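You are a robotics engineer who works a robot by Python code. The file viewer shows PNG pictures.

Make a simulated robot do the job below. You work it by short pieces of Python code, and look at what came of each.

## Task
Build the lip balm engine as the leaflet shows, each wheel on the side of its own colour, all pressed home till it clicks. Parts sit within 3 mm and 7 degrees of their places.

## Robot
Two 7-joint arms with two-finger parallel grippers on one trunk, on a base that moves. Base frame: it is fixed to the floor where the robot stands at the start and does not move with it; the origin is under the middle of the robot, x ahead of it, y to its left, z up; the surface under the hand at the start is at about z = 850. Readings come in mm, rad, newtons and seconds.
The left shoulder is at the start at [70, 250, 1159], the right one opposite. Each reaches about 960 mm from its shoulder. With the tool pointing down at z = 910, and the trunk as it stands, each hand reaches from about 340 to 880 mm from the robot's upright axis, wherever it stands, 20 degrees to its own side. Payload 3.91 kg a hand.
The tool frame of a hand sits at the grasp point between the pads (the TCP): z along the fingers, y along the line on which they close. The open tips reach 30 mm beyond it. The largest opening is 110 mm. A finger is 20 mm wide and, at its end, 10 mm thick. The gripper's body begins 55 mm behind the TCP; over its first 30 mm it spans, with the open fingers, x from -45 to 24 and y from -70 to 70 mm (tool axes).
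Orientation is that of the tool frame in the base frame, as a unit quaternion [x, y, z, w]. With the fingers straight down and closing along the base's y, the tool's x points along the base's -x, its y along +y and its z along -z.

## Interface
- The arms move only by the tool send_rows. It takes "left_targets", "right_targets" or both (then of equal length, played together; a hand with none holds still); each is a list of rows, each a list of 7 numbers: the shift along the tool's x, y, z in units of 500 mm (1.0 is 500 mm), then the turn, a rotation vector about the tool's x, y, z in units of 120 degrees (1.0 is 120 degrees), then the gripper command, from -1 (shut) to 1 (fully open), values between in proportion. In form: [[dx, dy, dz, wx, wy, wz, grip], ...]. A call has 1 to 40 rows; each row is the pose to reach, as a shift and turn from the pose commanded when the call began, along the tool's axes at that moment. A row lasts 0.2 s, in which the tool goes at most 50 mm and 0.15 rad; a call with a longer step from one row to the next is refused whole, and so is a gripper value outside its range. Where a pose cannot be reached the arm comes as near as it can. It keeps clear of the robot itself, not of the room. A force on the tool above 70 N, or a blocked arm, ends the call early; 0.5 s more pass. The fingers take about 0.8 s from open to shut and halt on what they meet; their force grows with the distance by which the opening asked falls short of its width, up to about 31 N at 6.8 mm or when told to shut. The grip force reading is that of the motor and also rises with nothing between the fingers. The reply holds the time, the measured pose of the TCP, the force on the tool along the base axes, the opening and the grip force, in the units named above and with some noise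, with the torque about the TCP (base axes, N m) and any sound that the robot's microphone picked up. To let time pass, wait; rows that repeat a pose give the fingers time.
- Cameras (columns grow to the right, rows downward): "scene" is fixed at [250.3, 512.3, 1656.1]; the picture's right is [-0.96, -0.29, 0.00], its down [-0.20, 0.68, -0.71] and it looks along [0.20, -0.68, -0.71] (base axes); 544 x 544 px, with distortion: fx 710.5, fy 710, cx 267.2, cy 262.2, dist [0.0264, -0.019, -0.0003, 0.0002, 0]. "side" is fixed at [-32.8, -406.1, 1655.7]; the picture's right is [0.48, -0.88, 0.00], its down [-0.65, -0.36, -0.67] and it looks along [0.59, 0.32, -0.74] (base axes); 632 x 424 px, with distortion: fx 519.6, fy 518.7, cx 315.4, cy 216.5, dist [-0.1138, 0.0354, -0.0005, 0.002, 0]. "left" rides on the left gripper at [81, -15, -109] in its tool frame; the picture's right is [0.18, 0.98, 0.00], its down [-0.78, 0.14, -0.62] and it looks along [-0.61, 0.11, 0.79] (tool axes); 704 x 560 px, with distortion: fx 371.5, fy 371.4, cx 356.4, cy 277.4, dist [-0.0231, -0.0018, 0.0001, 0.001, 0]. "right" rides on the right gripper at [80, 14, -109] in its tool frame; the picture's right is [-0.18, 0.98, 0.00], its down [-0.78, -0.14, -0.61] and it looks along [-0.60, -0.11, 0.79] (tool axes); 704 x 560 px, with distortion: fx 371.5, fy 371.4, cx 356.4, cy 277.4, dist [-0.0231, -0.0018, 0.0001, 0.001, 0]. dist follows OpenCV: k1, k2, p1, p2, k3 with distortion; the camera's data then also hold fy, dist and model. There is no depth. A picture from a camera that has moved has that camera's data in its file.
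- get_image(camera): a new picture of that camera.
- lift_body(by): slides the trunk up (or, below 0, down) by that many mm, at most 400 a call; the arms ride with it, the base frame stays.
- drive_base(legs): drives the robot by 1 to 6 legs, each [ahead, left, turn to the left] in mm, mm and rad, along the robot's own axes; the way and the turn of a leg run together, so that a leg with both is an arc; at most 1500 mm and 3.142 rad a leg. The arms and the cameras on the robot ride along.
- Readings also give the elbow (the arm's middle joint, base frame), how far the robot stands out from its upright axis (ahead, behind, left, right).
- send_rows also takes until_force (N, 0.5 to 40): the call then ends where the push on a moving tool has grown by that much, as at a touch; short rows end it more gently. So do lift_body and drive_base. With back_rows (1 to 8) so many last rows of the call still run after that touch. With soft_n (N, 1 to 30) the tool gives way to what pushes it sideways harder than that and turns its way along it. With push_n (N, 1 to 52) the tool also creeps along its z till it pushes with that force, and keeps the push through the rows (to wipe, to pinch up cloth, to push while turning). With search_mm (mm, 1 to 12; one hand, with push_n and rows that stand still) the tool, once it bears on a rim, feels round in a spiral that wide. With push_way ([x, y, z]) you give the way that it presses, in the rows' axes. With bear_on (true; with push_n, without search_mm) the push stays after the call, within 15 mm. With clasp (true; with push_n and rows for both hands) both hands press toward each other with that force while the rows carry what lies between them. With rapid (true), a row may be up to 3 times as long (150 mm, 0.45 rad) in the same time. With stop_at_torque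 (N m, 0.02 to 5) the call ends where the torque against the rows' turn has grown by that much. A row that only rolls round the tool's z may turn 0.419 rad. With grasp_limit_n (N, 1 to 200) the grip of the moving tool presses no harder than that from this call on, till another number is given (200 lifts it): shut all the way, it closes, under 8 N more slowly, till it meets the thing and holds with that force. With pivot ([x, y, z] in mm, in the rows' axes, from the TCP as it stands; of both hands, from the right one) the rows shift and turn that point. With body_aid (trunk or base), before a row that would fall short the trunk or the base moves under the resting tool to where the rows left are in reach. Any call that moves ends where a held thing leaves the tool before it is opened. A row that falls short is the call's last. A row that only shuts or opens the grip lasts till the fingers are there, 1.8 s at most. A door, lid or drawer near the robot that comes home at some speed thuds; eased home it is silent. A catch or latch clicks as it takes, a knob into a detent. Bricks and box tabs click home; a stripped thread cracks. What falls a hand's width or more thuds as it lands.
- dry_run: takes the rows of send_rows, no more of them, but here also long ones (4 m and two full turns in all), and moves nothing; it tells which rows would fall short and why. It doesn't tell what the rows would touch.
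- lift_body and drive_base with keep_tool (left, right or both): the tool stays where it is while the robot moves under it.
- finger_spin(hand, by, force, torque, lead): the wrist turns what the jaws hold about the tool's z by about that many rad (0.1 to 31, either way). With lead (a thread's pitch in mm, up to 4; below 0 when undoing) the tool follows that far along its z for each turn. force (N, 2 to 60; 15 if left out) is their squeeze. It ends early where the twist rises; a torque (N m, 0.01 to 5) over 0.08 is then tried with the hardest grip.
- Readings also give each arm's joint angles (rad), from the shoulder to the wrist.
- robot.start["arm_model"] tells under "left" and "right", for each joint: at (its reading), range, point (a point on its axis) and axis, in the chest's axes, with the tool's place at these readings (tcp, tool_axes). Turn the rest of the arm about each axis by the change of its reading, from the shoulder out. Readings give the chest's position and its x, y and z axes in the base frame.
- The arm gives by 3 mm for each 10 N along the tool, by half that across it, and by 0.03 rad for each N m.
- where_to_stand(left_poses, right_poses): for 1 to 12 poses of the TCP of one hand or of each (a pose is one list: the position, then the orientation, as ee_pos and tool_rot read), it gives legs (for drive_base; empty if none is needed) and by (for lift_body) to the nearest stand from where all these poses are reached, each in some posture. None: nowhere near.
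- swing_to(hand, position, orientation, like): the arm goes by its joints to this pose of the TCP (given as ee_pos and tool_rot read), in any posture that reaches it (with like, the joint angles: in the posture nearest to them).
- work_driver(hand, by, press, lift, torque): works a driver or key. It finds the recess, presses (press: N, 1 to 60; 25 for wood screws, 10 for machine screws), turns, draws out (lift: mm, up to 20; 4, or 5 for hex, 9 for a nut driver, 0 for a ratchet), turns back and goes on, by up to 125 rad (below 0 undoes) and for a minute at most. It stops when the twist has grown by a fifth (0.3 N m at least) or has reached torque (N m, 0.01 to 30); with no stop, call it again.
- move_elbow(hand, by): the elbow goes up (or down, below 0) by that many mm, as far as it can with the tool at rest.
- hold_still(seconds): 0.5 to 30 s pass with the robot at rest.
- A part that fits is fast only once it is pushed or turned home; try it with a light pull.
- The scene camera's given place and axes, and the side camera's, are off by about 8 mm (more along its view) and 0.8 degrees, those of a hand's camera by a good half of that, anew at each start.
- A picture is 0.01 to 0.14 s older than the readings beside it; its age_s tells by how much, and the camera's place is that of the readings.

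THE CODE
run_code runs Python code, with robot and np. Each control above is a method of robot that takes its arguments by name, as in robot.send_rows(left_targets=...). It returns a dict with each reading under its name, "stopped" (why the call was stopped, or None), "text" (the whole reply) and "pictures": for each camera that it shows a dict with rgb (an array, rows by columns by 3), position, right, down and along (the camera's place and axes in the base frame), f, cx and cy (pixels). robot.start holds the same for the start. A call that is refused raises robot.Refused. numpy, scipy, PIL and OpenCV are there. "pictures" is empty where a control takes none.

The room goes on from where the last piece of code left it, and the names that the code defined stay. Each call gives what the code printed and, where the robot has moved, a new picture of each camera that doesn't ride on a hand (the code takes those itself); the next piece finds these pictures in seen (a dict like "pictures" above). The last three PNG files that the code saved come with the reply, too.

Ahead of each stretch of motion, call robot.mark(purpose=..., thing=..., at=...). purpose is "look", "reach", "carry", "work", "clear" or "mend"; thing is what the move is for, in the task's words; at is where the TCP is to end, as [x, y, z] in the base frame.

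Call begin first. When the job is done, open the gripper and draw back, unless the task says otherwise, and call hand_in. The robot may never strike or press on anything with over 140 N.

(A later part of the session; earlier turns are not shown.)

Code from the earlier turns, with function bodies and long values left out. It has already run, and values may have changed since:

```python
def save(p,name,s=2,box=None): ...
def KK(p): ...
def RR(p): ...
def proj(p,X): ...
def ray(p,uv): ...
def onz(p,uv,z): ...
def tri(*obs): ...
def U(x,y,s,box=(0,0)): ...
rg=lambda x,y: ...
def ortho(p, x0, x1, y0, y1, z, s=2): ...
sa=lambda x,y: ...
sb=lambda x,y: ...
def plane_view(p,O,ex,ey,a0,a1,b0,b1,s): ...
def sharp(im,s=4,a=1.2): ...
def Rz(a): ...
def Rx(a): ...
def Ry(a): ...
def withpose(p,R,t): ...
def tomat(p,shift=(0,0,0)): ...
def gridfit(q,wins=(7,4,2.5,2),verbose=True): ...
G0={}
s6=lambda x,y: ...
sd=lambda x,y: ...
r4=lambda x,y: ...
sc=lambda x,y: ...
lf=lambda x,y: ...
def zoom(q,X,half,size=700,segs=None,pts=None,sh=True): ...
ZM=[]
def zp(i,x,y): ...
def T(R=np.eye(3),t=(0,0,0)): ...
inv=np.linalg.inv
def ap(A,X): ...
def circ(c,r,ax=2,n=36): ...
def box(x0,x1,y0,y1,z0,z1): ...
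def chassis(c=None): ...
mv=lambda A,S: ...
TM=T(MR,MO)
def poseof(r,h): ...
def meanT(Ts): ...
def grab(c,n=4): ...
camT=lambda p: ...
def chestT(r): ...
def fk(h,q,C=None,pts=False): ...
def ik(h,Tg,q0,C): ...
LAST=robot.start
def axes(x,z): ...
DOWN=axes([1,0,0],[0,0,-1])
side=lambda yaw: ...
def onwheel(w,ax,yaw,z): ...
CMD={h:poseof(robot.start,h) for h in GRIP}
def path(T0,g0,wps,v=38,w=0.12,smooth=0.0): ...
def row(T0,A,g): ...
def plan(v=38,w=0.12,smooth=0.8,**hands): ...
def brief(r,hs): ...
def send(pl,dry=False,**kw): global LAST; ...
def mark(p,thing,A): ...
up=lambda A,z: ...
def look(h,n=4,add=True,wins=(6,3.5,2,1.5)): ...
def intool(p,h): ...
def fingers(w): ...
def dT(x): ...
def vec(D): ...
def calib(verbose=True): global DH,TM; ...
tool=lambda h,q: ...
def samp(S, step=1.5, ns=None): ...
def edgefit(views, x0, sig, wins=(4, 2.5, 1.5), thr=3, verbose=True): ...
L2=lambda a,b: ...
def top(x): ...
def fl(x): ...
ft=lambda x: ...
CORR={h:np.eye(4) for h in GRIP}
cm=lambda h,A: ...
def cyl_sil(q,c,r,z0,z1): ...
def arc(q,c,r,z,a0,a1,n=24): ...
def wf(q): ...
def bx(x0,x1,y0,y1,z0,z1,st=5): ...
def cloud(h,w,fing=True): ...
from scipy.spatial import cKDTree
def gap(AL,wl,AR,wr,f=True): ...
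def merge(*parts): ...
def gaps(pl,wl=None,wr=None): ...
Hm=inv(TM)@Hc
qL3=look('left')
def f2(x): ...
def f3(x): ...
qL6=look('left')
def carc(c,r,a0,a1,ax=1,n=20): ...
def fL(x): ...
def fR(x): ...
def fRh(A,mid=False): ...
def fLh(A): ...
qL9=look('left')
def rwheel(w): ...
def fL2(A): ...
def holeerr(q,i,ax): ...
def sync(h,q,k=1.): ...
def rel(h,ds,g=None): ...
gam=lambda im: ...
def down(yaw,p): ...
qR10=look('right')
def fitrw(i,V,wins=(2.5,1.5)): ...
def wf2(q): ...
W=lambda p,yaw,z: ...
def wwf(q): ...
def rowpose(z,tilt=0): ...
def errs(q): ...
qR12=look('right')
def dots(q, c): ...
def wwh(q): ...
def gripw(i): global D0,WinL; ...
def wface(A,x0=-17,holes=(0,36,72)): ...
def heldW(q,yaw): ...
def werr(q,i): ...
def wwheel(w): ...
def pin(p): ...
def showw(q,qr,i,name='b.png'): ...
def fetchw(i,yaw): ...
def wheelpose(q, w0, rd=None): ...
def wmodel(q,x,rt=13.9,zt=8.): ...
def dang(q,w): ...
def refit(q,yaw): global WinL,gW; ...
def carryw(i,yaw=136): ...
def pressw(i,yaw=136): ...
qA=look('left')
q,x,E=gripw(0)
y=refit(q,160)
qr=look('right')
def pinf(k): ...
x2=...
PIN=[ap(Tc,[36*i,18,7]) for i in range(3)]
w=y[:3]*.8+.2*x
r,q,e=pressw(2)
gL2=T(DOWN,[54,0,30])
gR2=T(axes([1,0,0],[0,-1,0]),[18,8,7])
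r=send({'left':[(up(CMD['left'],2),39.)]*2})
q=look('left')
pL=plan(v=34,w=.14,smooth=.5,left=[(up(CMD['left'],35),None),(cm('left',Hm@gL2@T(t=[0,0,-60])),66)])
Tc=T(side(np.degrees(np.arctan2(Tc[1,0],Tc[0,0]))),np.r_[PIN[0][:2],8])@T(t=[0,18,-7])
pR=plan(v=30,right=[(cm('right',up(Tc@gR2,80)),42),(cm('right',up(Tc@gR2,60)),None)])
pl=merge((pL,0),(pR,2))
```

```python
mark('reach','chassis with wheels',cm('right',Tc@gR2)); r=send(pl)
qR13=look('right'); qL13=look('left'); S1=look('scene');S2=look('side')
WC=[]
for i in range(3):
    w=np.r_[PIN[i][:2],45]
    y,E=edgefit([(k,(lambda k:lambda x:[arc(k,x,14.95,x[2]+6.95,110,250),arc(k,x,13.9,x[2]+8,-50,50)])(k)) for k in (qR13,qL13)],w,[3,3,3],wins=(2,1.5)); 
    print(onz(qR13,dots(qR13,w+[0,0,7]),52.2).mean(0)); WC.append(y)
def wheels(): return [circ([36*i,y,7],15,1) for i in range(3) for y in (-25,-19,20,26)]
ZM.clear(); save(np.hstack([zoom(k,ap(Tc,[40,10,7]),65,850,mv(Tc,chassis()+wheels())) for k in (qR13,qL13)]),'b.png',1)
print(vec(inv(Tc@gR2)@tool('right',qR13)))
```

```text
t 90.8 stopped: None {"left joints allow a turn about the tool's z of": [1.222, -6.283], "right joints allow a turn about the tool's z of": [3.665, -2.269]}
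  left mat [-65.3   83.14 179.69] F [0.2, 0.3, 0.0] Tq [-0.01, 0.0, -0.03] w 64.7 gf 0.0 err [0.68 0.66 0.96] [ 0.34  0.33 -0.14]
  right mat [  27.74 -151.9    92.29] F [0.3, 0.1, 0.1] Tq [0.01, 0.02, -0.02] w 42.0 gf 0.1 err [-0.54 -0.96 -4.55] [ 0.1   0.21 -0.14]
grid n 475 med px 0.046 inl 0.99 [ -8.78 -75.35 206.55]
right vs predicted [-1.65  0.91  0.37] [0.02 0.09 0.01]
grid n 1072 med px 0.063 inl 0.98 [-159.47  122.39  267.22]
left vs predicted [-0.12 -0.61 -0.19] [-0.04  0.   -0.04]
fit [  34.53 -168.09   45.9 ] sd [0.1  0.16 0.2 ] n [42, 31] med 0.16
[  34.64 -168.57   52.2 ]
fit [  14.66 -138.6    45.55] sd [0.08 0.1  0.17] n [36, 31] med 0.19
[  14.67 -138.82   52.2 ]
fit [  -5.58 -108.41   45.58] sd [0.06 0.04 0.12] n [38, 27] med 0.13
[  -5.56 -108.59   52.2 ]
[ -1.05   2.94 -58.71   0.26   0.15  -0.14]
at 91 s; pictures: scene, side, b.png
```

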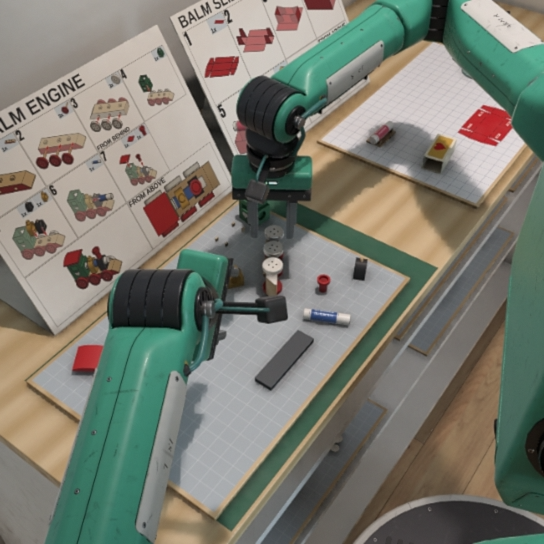

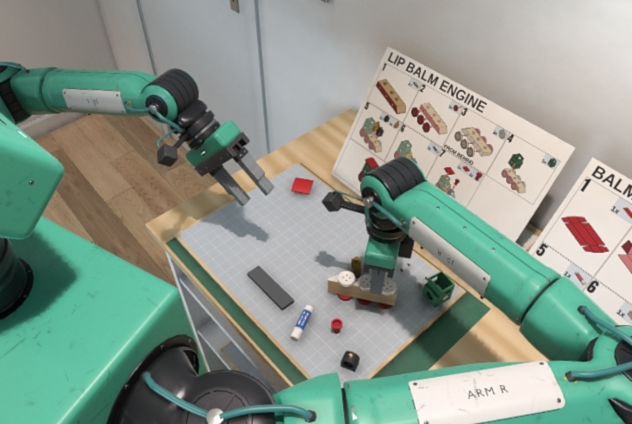

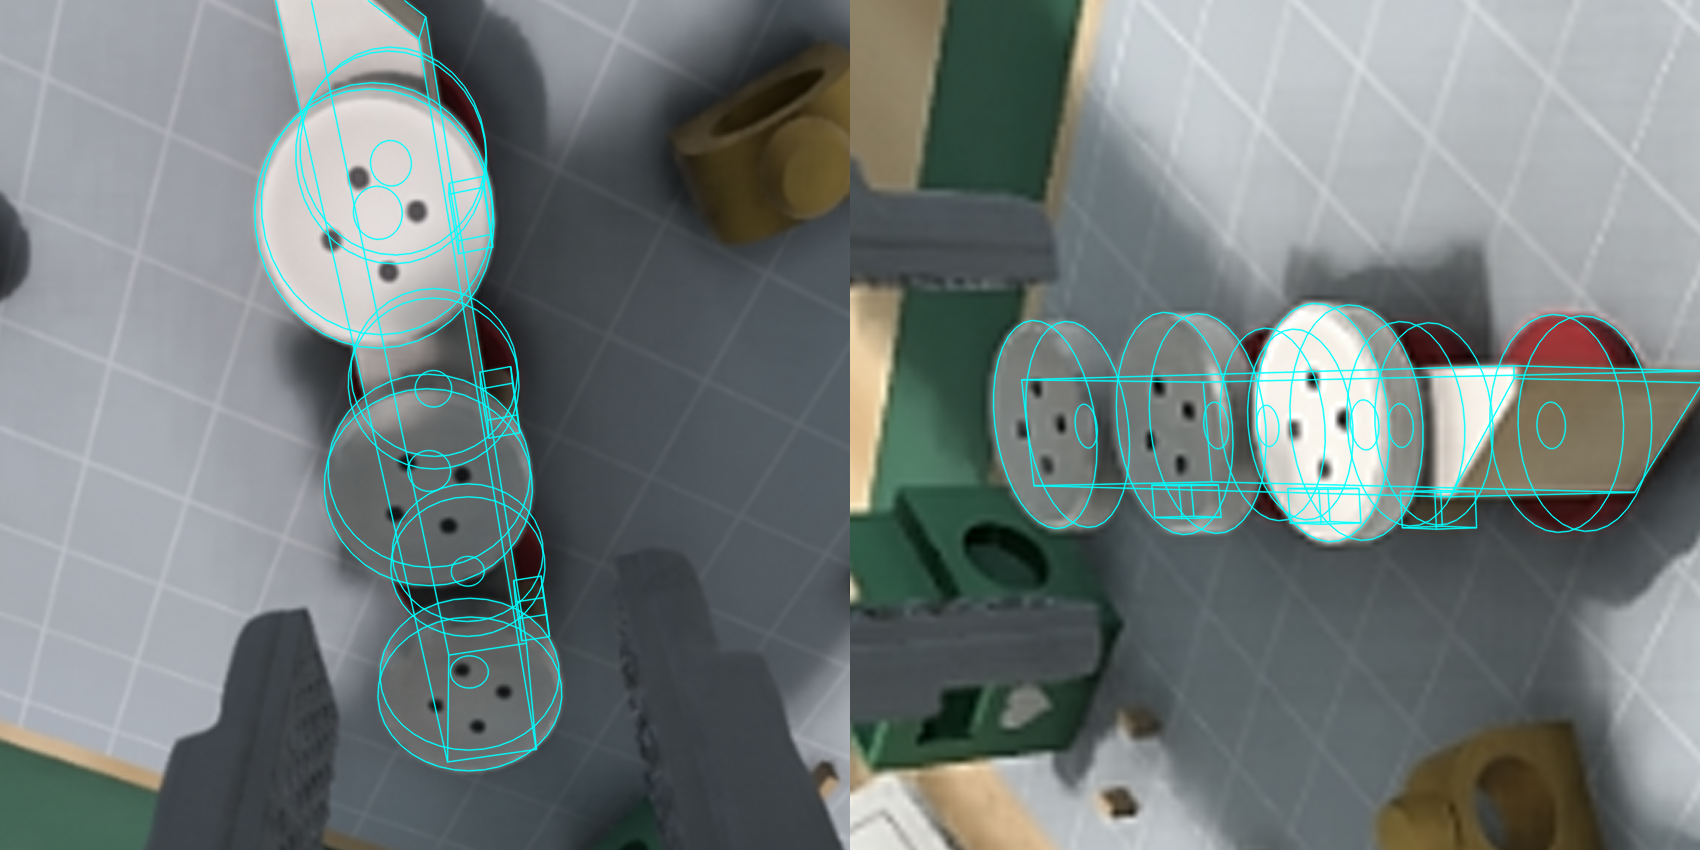

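```python
sync('right',qR13); A=cm('right',Tc@gR2)
r=send(plan(v=14,smooth=.3,right=[(up(A,52),None),(A,38)]))
q=look('right'); d=vec(inv(Tc@gR2)@tool('right',q)); print(d); assert abs(d[:2]).max()<1.8
r=send({'right':[(A,0.)]},grasp_limit_n=20)
q=look('right'); sync('right',q,.5)
mark('carry','chassis with wheels',cm('right',Hm@gR2))
r=send(rel('right',[[0,0,3],[0,0,9]]))
q2=look('right'); ql=look('left'); S2=look('side')
gRa=gR2.copy(); gRa[1,3]=(inv(Tc)@tool('right',q))[1,3]; Tc=tool('right',q2)@inv(gRa)
ZM.clear(); save(np.hstack([zoom(k,ap(Tc,[45,10,7]),68,620,mv(Tc,chassis()+wheels())) for k in (q2,ql,S2)]),'b.png',1)
```

```text
right corr [ 1.44  1.36 -4.14  0.03 -0.08  0.04]
t 92.4 stopped: None {"right joints allow a turn about the tool's z of": [3.665, -2.269]}
  right mat [  24.74 -152.43   33.39] F [-0.7, 0.4, 0.1] Tq [-0.04, -0.01, -0.01] w 38.9 gf 0.0 err [-0.42 -0.74 -4.74] [ 0.34 -0.05 -0.57]
grid n 331 med px 0.057 inl 0.99 [-11.26 -74.96 148.18]
right vs predicted [-0.24 -0.4  -0.6 ] [ 0.03 -0.06  0.04]
[ 0.93  1.11 -0.14 -0.13  0.23  0.37]
t 93.4 stopped: None {'left_mean force': [-0.09, 0.03, 0.45], 'right_mean force': [-0.21, 0.0, 0.82], "right joints allow a turn about the tool's z of": [3.665, -2.269]}
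  right mat [  24.65 -152.78   33.69] F [-0.4, 0.9, 2.9] Tq [0.01, -0.01, 0.03] w 23.7 gf 17.7 err [-0.62 -1.04 -4.44] [ 0.41  0.04 -0.41]
grid n 347 med px 0.060 inl 0.99 [-11.38 -75.38 148.6 ]
right vs predicted [-0.27 -0.47 -0.58] [ 0.03 -0.05  0.04]
right corr [ 1.06  0.97 -3.91  0.07 -0.24 -0.12]
t 94.3 stopped: None {"right joints allow a turn about the tool's z of": [3.665, -2.269]}
  right mat [  25.18 -152.17   43.09] F [-0.2, 1.2, 0.2] Tq [-0.02, 0.02, 0.0] w 23.9 gf 16.8 err [ 0.08 -0.64 -4.04] [ 0.3   0.27 -0.41]
grid n 373 med px 0.060 inl 0.99 [-10.8  -75.98 157.22]
right vs predicted [-0.61  0.3   1.24] [ 0.1  -0.06  0.02]
grid n 1042 med px 0.064 inl 0.98 [-159.24  122.93  267.05]
left vs predicted [-0.18 -0.48 -0.25] [-0.04  0.   -0.04]
at 94 s; pictures: scene, side, b.png
```

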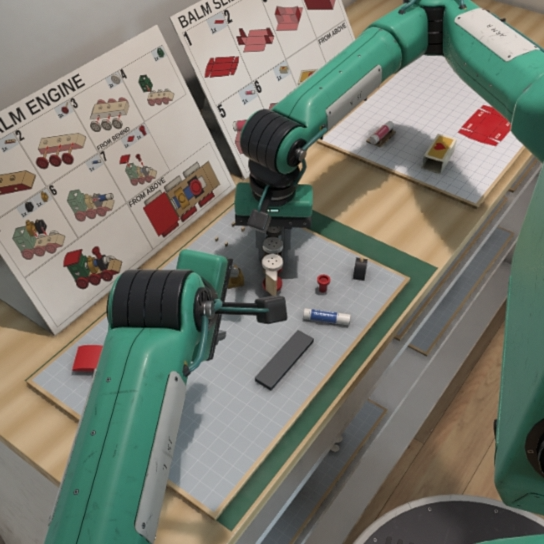

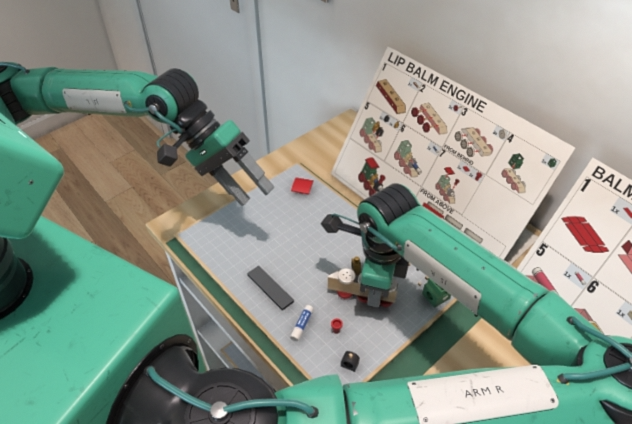

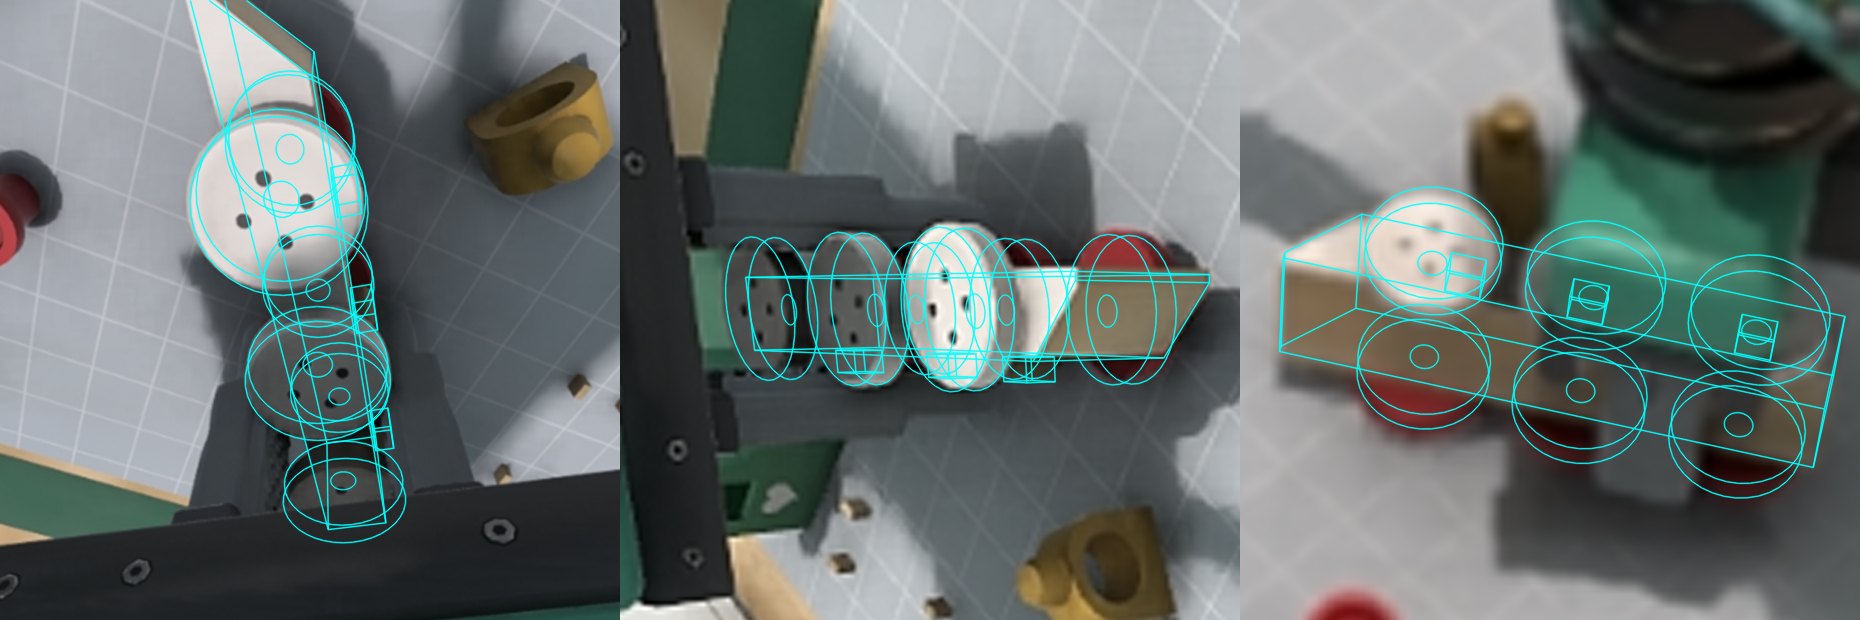

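```python
sync('right',q2,.5); sync('left',ql)
pl=plan(v=26,w=.11,right=[(up(CMD['right'],55),None),(cm('right',Hm@T(t=[0,12,-8])@gRa),None),(cm('right',Hm@gRa),None)]); gaps(pl,None,24); send(pl,dry=True)
cp=np.vstack(chassis()+wheels()); tl=cKDTree(ap(tool('left',ql),cloud('left',66)))
Cs=[ap(inv(TM)@a@inv(CORR['right'])@inv(gRa),cp) for a,g in pl['right']]
print([round(c[:,2].min()) for c in Cs],[round(tl.query(c)[0].min()) for c in Cs])
```

```text
right corr [ 1.26  0.82 -3.97  0.05 -0.32 -0.21]
left corr [ 1.47  0.72  0.81  0.39 -0.33  0.09]
gaps [80, 80, 77, 73, 69, 68, 70, 74, 79, 78, 69, 61, 54, 48, 43, 39, 32, 21]
every row is in reach
[22, 47, 62, 65, 66, 67, 69, 70, 72, 74, 77, 79, 82, 85, 88, 91, 93, 92] [171, 154, 141, 131, 124, 117, 108, 101, 94, 87, 80, 74, 68, 62, 57, 52, 45, 39]
at 94 s; pictures: scene, side
```

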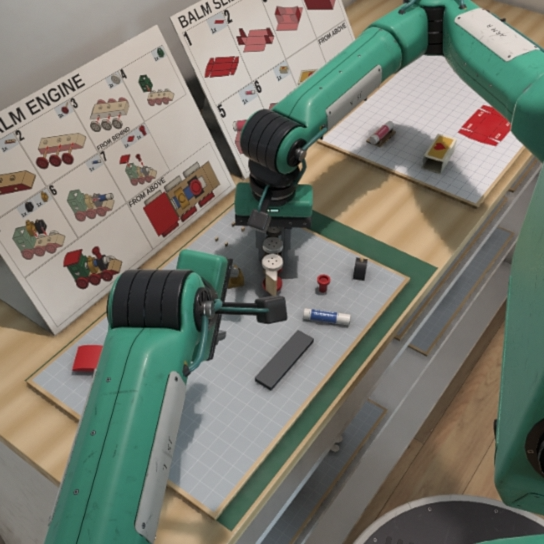

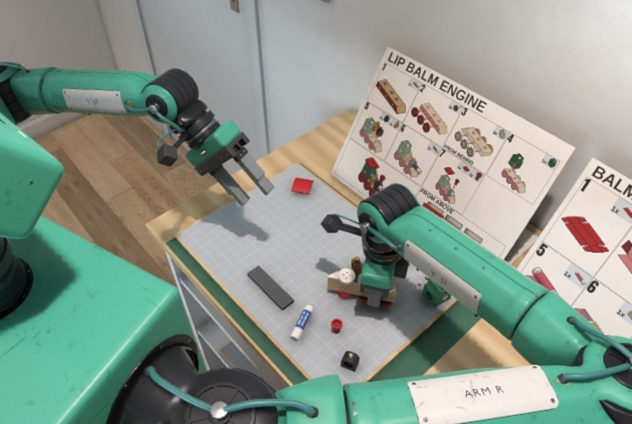

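```python
r=send(pl)
qR14=look('right'); qL14=look('left'); Tc=tool('right',qR14)@inv(gRa)
def nose(A): w=18.2; return mv(A,[L2([91,w,0],[102,w,0]),carc([72,26,7],14.95,-20,200,n=24)])
def topL(A): return mv(A,[L2([104,-17,1],[104,17,1]),L2([90,-17,16],[90,17,16]),L2([-18,-17,16],[-18,17,16])]+[L2([a,s*18.2,16],[b,s*18.2,16]) for s in (-1,1) for a,b in [(50,58),(85,90)]]+[L2([91,s*18.2,15.2],[103,s*18.2,3]) for s in (-1,1)])
x,E=edgefit([(qR14,lambda x:nose(Tc@dT(x))),(qL14,lambda x:topL(Tc@dT(x)))],[0]*6,[2,2,2,.3,1,1],wins=(3,2,1.5)); Tc=Tc@dT(x)
print(vec(inv(Tc@gL2)@tool('left',qL14)))
ZM.clear(); save(np.hstack([zoom(k,ap(Tc,[50,0,10]),68,900,mv(Tc,chassis()+wheels()),e) for k,e in zip((qR14,qL14),E)]),'b.png',1)
sync('left',qL14); sync('right',qR14)
A=cm('left',Tc@gL2); pl=plan(v=14,smooth=.3,left=[(A@T(t=[0,0,-45]),64),(A,63)]); gaps(pl,None,24); send(pl,dry=True)
```

```text
t 98.5 stopped: None {"right joints allow a turn about the tool's z of": [6.109, -0.873]}
  right mat [-11.16  28.73 125.19] F [0.7, -0.6, 0.4] Tq [0.01, -0.01, 0.04] w 23.8 gf 17.3 err [ 0.29 -2.02 -4.12] [ 0.07 -0.11 -0.2 ]
grid n 451 med px 0.061 inl 0.96 [-68.69 -66.56 213.77]
right vs predicted [ 1.23  0.31 -0.12] [ 0.07  0.08 -0.05]
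grid n 769 med px 0.060 inl 0.98 [-159.93  123.29  266.91]
left vs predicted [ 0.88  0.06 -0.98] [0.03 0.01 0.15]
fit [-0.05  0.25 -0.34 -0.04 -0.2  -0.63] sd [0.04 0.17 0.12 0.16 0.07 0.11] n [27, 101] med 0.26
[ -2.98   1.51 -64.05  -0.3    0.43  -1.46]
left corr [ 0.91  0.24  1.09  0.38 -0.35  0.09]
right corr [ 0.49  3.59 -1.55  0.17  0.28  0.15]
gaps [18, 15, 14, 12, 12, 11]
every row is in reach
at 99 s; pictures: scene, side, b.png
```

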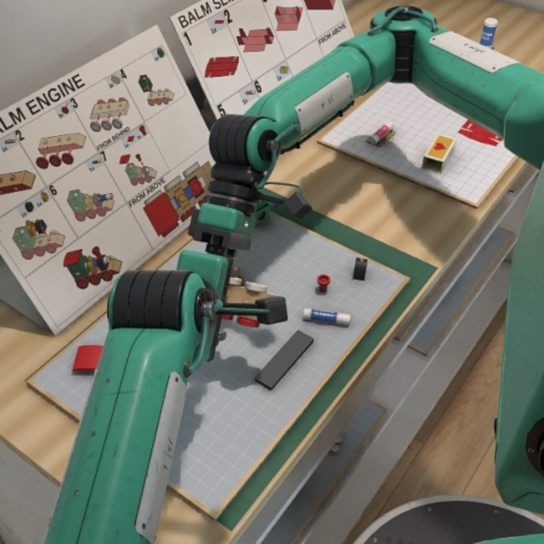

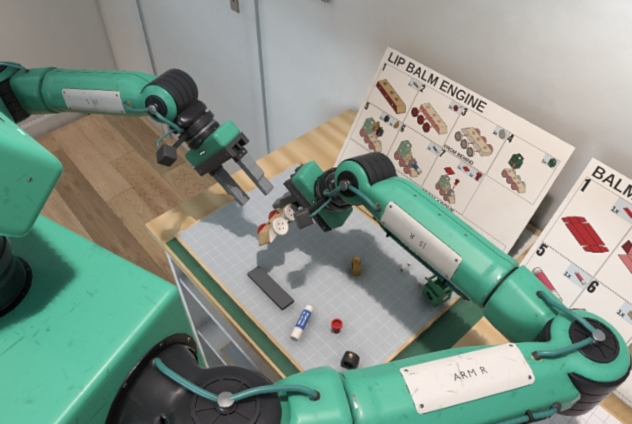

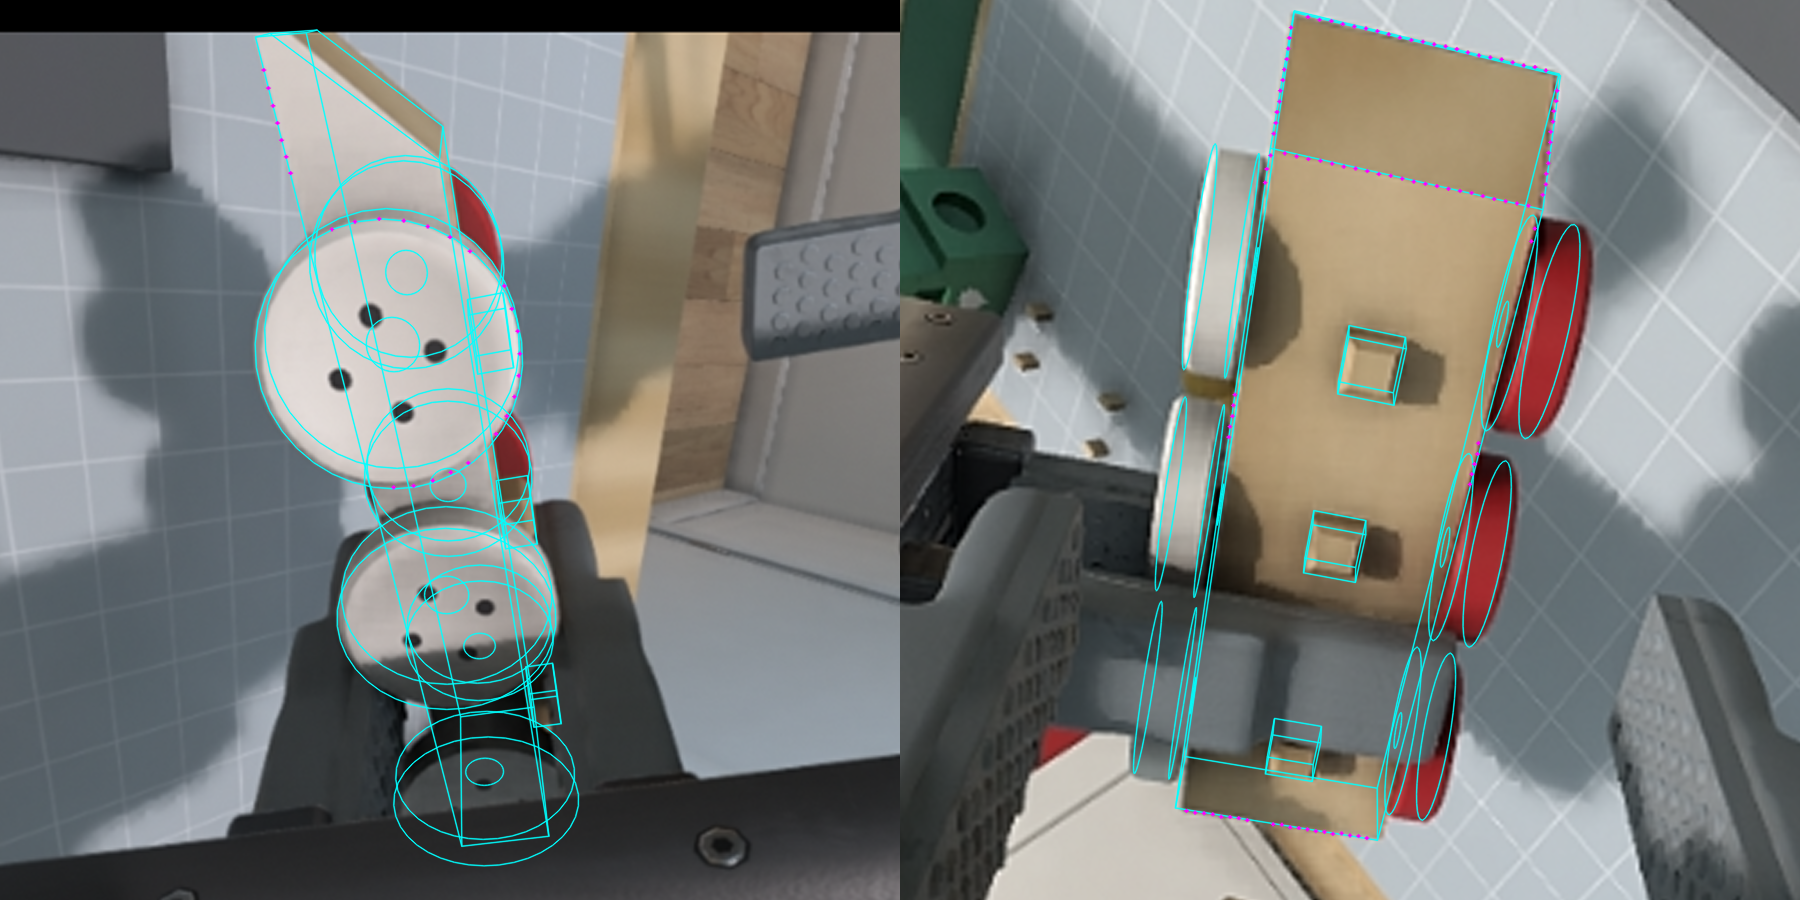

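```python
gL2=T(DOWN,[54,.4,29]); A=cm('left',Tc@gL2)
mark('reach','chassis with wheels',A); r=send(plan(v=14,smooth=.3,left=[(A@T(t=[0,0,-45]),64),(A,63)]))
ql=look('left'); qr=look('right'); Tc=camT(qr)@inv(camT(qR14))@Tc; d=vec(inv(Tc@gL2)@tool('left',ql)); print(d)
assert abs(d[:3]).max()<2
r=send({'left':[(A,0.)]},grasp_limit_n=24); brief(r,['right'])
ql=look('left'); save(ql,'a.png',1.5)
```

```text
t 100.0 stopped: None {"left joints allow a turn about the tool's z of": [1.222, -4.712]}
  left mat [-51.45  38.08 133.89] F [-0.1, 0.2, 0.7] Tq [0.0, 0.01, -0.01] w 64.7 gf 0.0 err [1.64 0.72 0.02] [ 0.55  0.53 -0.3 ]
grid n 538 med px 0.058 inl 0.96 [-148.2    79.78  218.95]
left vs predicted [ 0.14 -0.4   0.39] [-0.   -0.04 -0.03]
grid n 412 med px 0.055 inl 0.95 [-68.63 -66.71 213.66]
right vs predicted [ 1.16  0.22 -0.14] [ 0.06  0.11 -0.05]
[-0.38  1.25  0.12  0.01  0.11  0.02]
t 105.2 stopped: None {'left_mean force': [0.65, -1.17, 0.18], 'right_mean force': [-0.8, 1.28, -0.81], "left joints allow a turn about the tool's z of": [1.222, -4.712]}
  left mat [-51.19  37.65 134.19] F [0.8, -1.5, -0.4] Tq [-0.03, -0.03, -0.02] w 52.6 gf 20.9 err [1.74 0.22 0.32] [-0.06  0.43 -0.26]
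t 105.2 stopped: None {'left_mean force': [0.65, -1.17, 0.18], 'right_mean force': [-0.8, 1.28, -0.81], "left joints allow a turn about the tool's z of": [1.222, -4.712]}
  right mat [-11.44  28.63 124.89] F [-0.2, 2.0, -0.3] Tq [0.02, -0.02, 0.01] w 23.8 gf 17.2 err [-0.01 -2.02 -4.42] [ 0.07 -0.07 -0.31]
grid n 531 med px 0.054 inl 0.97 [-148.22   80.    218.68]
left vs predicted [0.18 0.89 0.05] [-0.06  0.04  0.03]
at 106 s; pictures: scene, side, a.png
```

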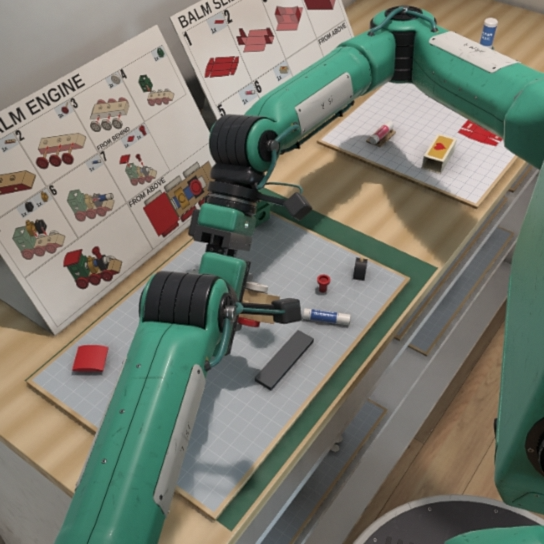

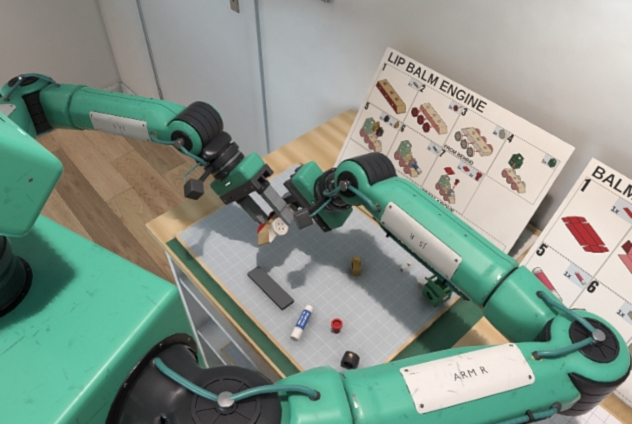

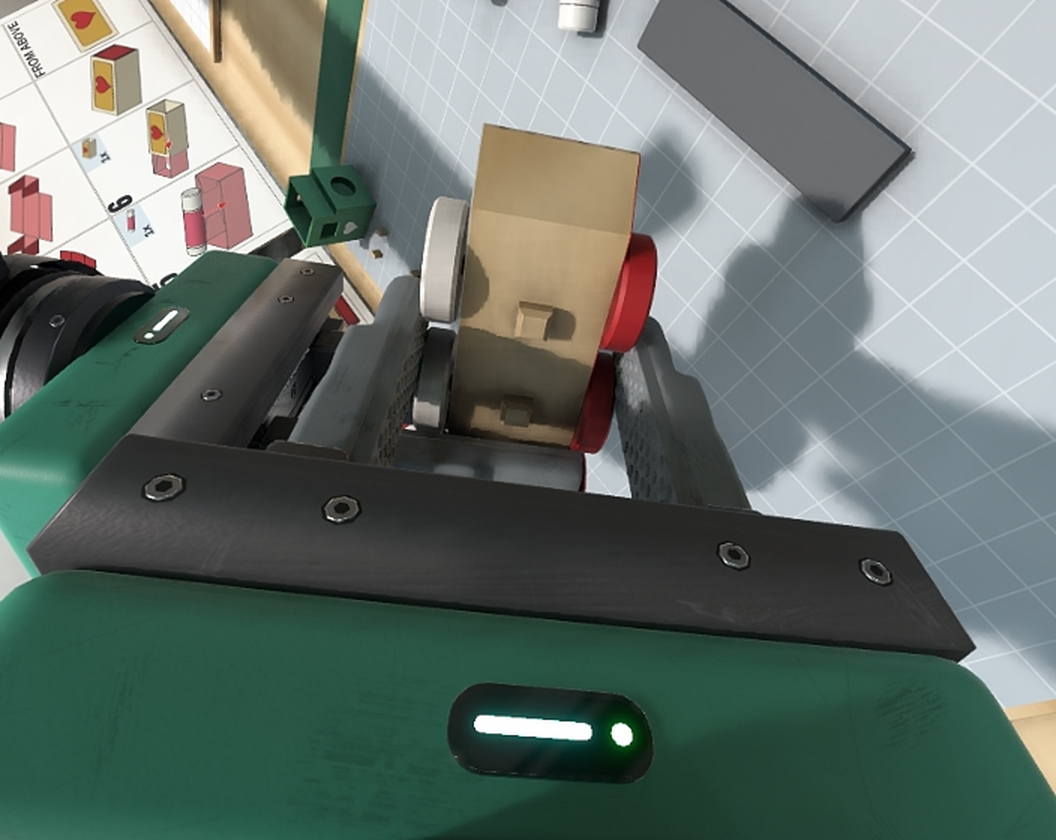

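```python
def vis_box(q,A,x0,x1,y0,y1,z0,z1,m=1.5,bottom=True):
    c=ap(inv(A),q['position']); lo=np.array([x0,y0,z0],float);hi=np.array([x1,y1,z1],float); S=[]
    for a in range(3):
        b,d=[k for k in range(3) if k!=a]
        for sb in (0,1):
            for sd_ in (0,1):
                key=(id(q),a,sb,sd_)
                v=VC.setdefault(key,(c[b]>hi[b] if sb else c[b]<lo[b]) or (c[d]>hi[d] if sd_ else c[d]<lo[d]))
                if not v or (not bottom and d==2 and sd_==0): continue
                p=np.zeros(3);p[b]=(lo,hi)[sb][b];p[d]=(lo,hi)[sd_][d];p2=p.copy();p[a]=lo[a]+m;p2[a]=hi[a]-m;S.append(L2(p,p2))
    return mv(A,S)
VC={}
x,E=edgefit([(k,(lambda k:lambda x:vis_box(k,T(Rz(x[2]),[x[0],x[1],0]),-x[3],x[3],-x[4],x[4],0,x[5]))(k)) for k in (qL9,qL3,G0['scene'],G0['side'])],[-99,-8,0,14,52,8],[5,5,3,3,3,3],wins=(5,3,1.5)); SL=x
ZM.clear(); save(np.hstack([zoom(k,[SL[0],SL[1],4],65,700,mv(T(Rz(x[2]),[x[0],x[1],0]),box(-x[3],x[3],-x[4],x[4],0,x[5]))) for k in (qL9,qL3)]),'a.png',1)
ZM.clear(); V=(qR10,qL14,qL13,G0['right'],G0['scene'],qR12)
ims=[gam(zoom(k,[122,-214,20],40,600)) for k in V]; save(np.vstack([np.hstack(ims[:3]),np.hstack(ims[3:])]),'b.png',1)
```

```text
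fit [-99.78  -7.72   0.    13.83  51.77   7.99] sd [0.02 0.03 0.03 0.02 0.03 0.03] n [258, 256, 191, 241] med 0.13
at 106 s; pictures: a.png, b.png
```

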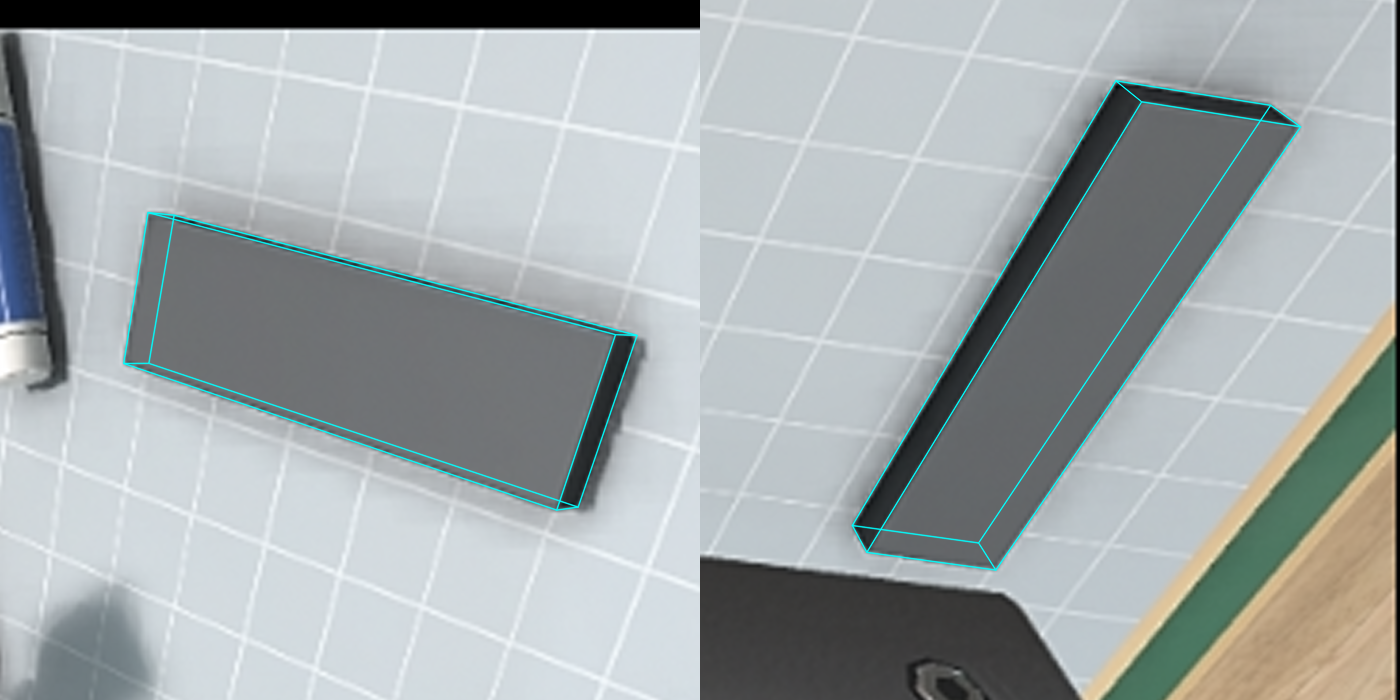

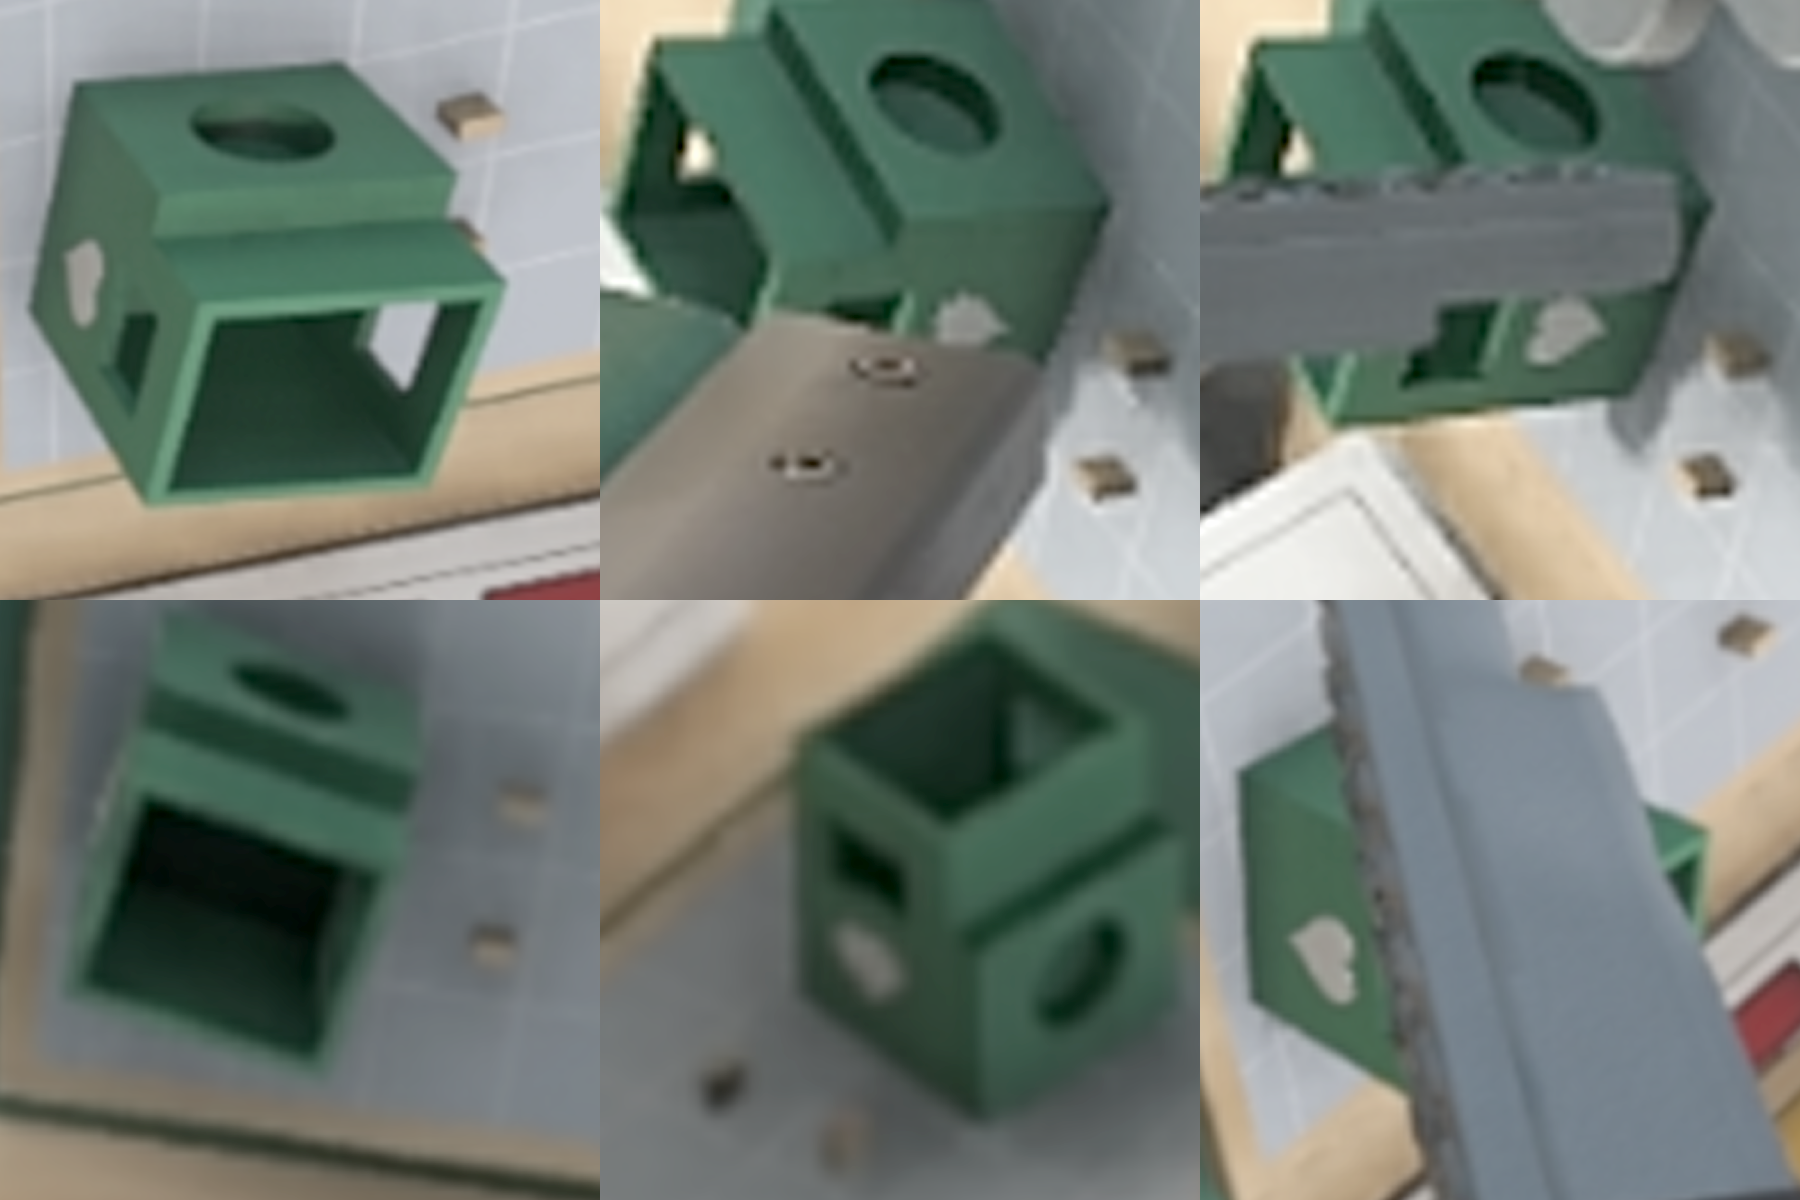

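```python
pts=dict(fb_m=onz(*zp(0,75,82),0),fb_p=onz(*zp(0,342,62),0),rb_m=onz(*zp(0,28,310),0),tf_m=tri(zp(0,198,304),zp(1,53,41))[0],tf_p=tri(zp(0,507,280),zp(1,176,268))[0],sf_p=tri(zp(0,457,171),zp(1,301,216))[0],tr_p=tri(zp(0,431,487),zp(2,131,425))[0])
for k,v in pts.items(): print(k,v)
d=pts['fb_p']-pts['fb_m']; yaw=np.degrees(np.arctan2(d[1],d[0]))+90; c0=(pts['fb_p']+pts['fb_m'])/2-21*Rz(yaw)[:,0]; print(yaw,c0,np.linalg.norm(d))
A=T(Rz(yaw),c0)
for k,v in pts.items(): print(k,ap(inv(A),v))
```

```text
fb_m [  93.  -236.6    0. ]
fb_p [  99.44 -201.59    0.  ]
rb_m [ 129.12 -243.41   -0.  ]
tf_m [  99.06 -237.84   45.57]
tf_p [ 105.4  -202.61   46.42]
sf_p [  98.88 -201.8    31.11]
tr_p [ 134.9  -208.22   46.04]
169.56870508256915 [ 116.87 -222.9     0.  ] 35.59758443841027
fb_m [21.  17.8  0. ]
fb_p [ 21.  -17.8   0. ]
rb_m [-15.75  17.96  -0.  ]
tf_m [14.82 17.92 45.57]
tf_p [ 14.96 -17.88  46.42]
sf_p [ 21.52 -17.49  31.11]
tr_p [-15.07 -17.7   46.04]
at 106 s; pictures: none, as the robot has not moved
```

```python
def cabm(hz=16.):
    pr=lambda y:np.array([[-15,y,0],[21,y,0],[21,y,31],[15,y,31],[15,y,46],[-15,y,46],[-15,y,0]],float)
    return [pr(-18),pr(18)]+[np.array([pr(-18)[i],pr(18)[i]]) for i in range(6)]+[circ([21,0,hz],8.3,0)]
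def cabtop(A,w=18,a=15,h=46): return mv(A,[L2([-a+1,s*w,h],[a-1,s*w,h]) for s in (-1,1)]+[L2([s*a,-w+1,h],[s*a,w-1,h]) for s in (-1,1)])
def c1(x):
    A=T(Rz(x[2]),[x[0],x[1],0]); w,a,h,f,hz,hr=x[3:9]
    return cabtop(A,w,a,h)+mv(A,[L2([f,-17,0],[f,17,0]),L2([-a,w,0],[f,w,0]),L2([-a,w,1],[-a,w,45]),L2([f,-w,1],[f,-w,30]),carc([f,0,hz],hr,0,380,0,30)])
def c2(x):
    A=T(Rz(x[2]),[x[0],x[1],0]); w,a,h,f,hz,hr=x[3:9]
    return mv(A,[L2([f,-17,0],[f,17,0]),L2([a,w,33],[a,w,45]),L2([f,w,1],[f,w,30]),L2([f,-w,1],[f,-w,30]),L2([-a+1,w,h],[a-1,w,h]),carc([f,0,hz],hr,0,380,0,30)])
x,E=edgefit([(qR10,c1),(qL14,c2),(qL6,c2)],[*c0[:2],yaw,18,15,46,21,16.5,8.3],[3,3,3,1,1,2,1,2,1],wins=(3,2,1.5))
Tcab=T(Rz(x[2]),[x[0],x[1],0]); HZ=x[7]
ZM.clear(); save(gam(np.hstack([zoom(k,ap(Tcab,[0,0,20]),40,600,mv(Tcab,cabm(HZ))) for k in (qR10,qL14,qL6)])),'a.png',1)
Ts=T(Rz(-90),[SL[0],33,8])
C=chestT(LAST); q0=np.array([1.539,1.019,-1.745,2.162,-1.709,1.412,-1.08])
for n,A in [('cab pick',Tcab@T(DOWN,[0,0,46])),('cab place',Ts@T(DOWN,[0,0,62])),('ring',Ts@T(Rz(180)@DOWN,[38,0,54])),('balm 270',Ts@T(DOWN,[150,0,55]))]:
    q,e=ik('right',TM@A,q0,C); print(n,q,e)
```

```text
fit [ 118.32 -223.22  169.68   18.01   14.35   45.77   22.71   16.8     8.48] sd [0.08 0.04 0.13 0.04 0.06 0.08 0.08 0.09 0.05] n [184, 103, 105] med 0.11
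cab pick [ 1.57  1.1  -1.73  1.9  -1.62  1.42 -1.82] 0.02340229496506124
cab place [ 1.59  0.43 -1.7   2.12 -1.62  1.46 -2.68] 0.04316565585355096
ring [ 1.52  0.54 -1.66  2.21 -1.67  1.51  0.44] 0.044801143757746326
balm 270 [ 1.62  0.86 -1.78  2.42 -1.68  1.43 -2.81] 0.048705318565797524
at 106 s; pictures: a.png
```

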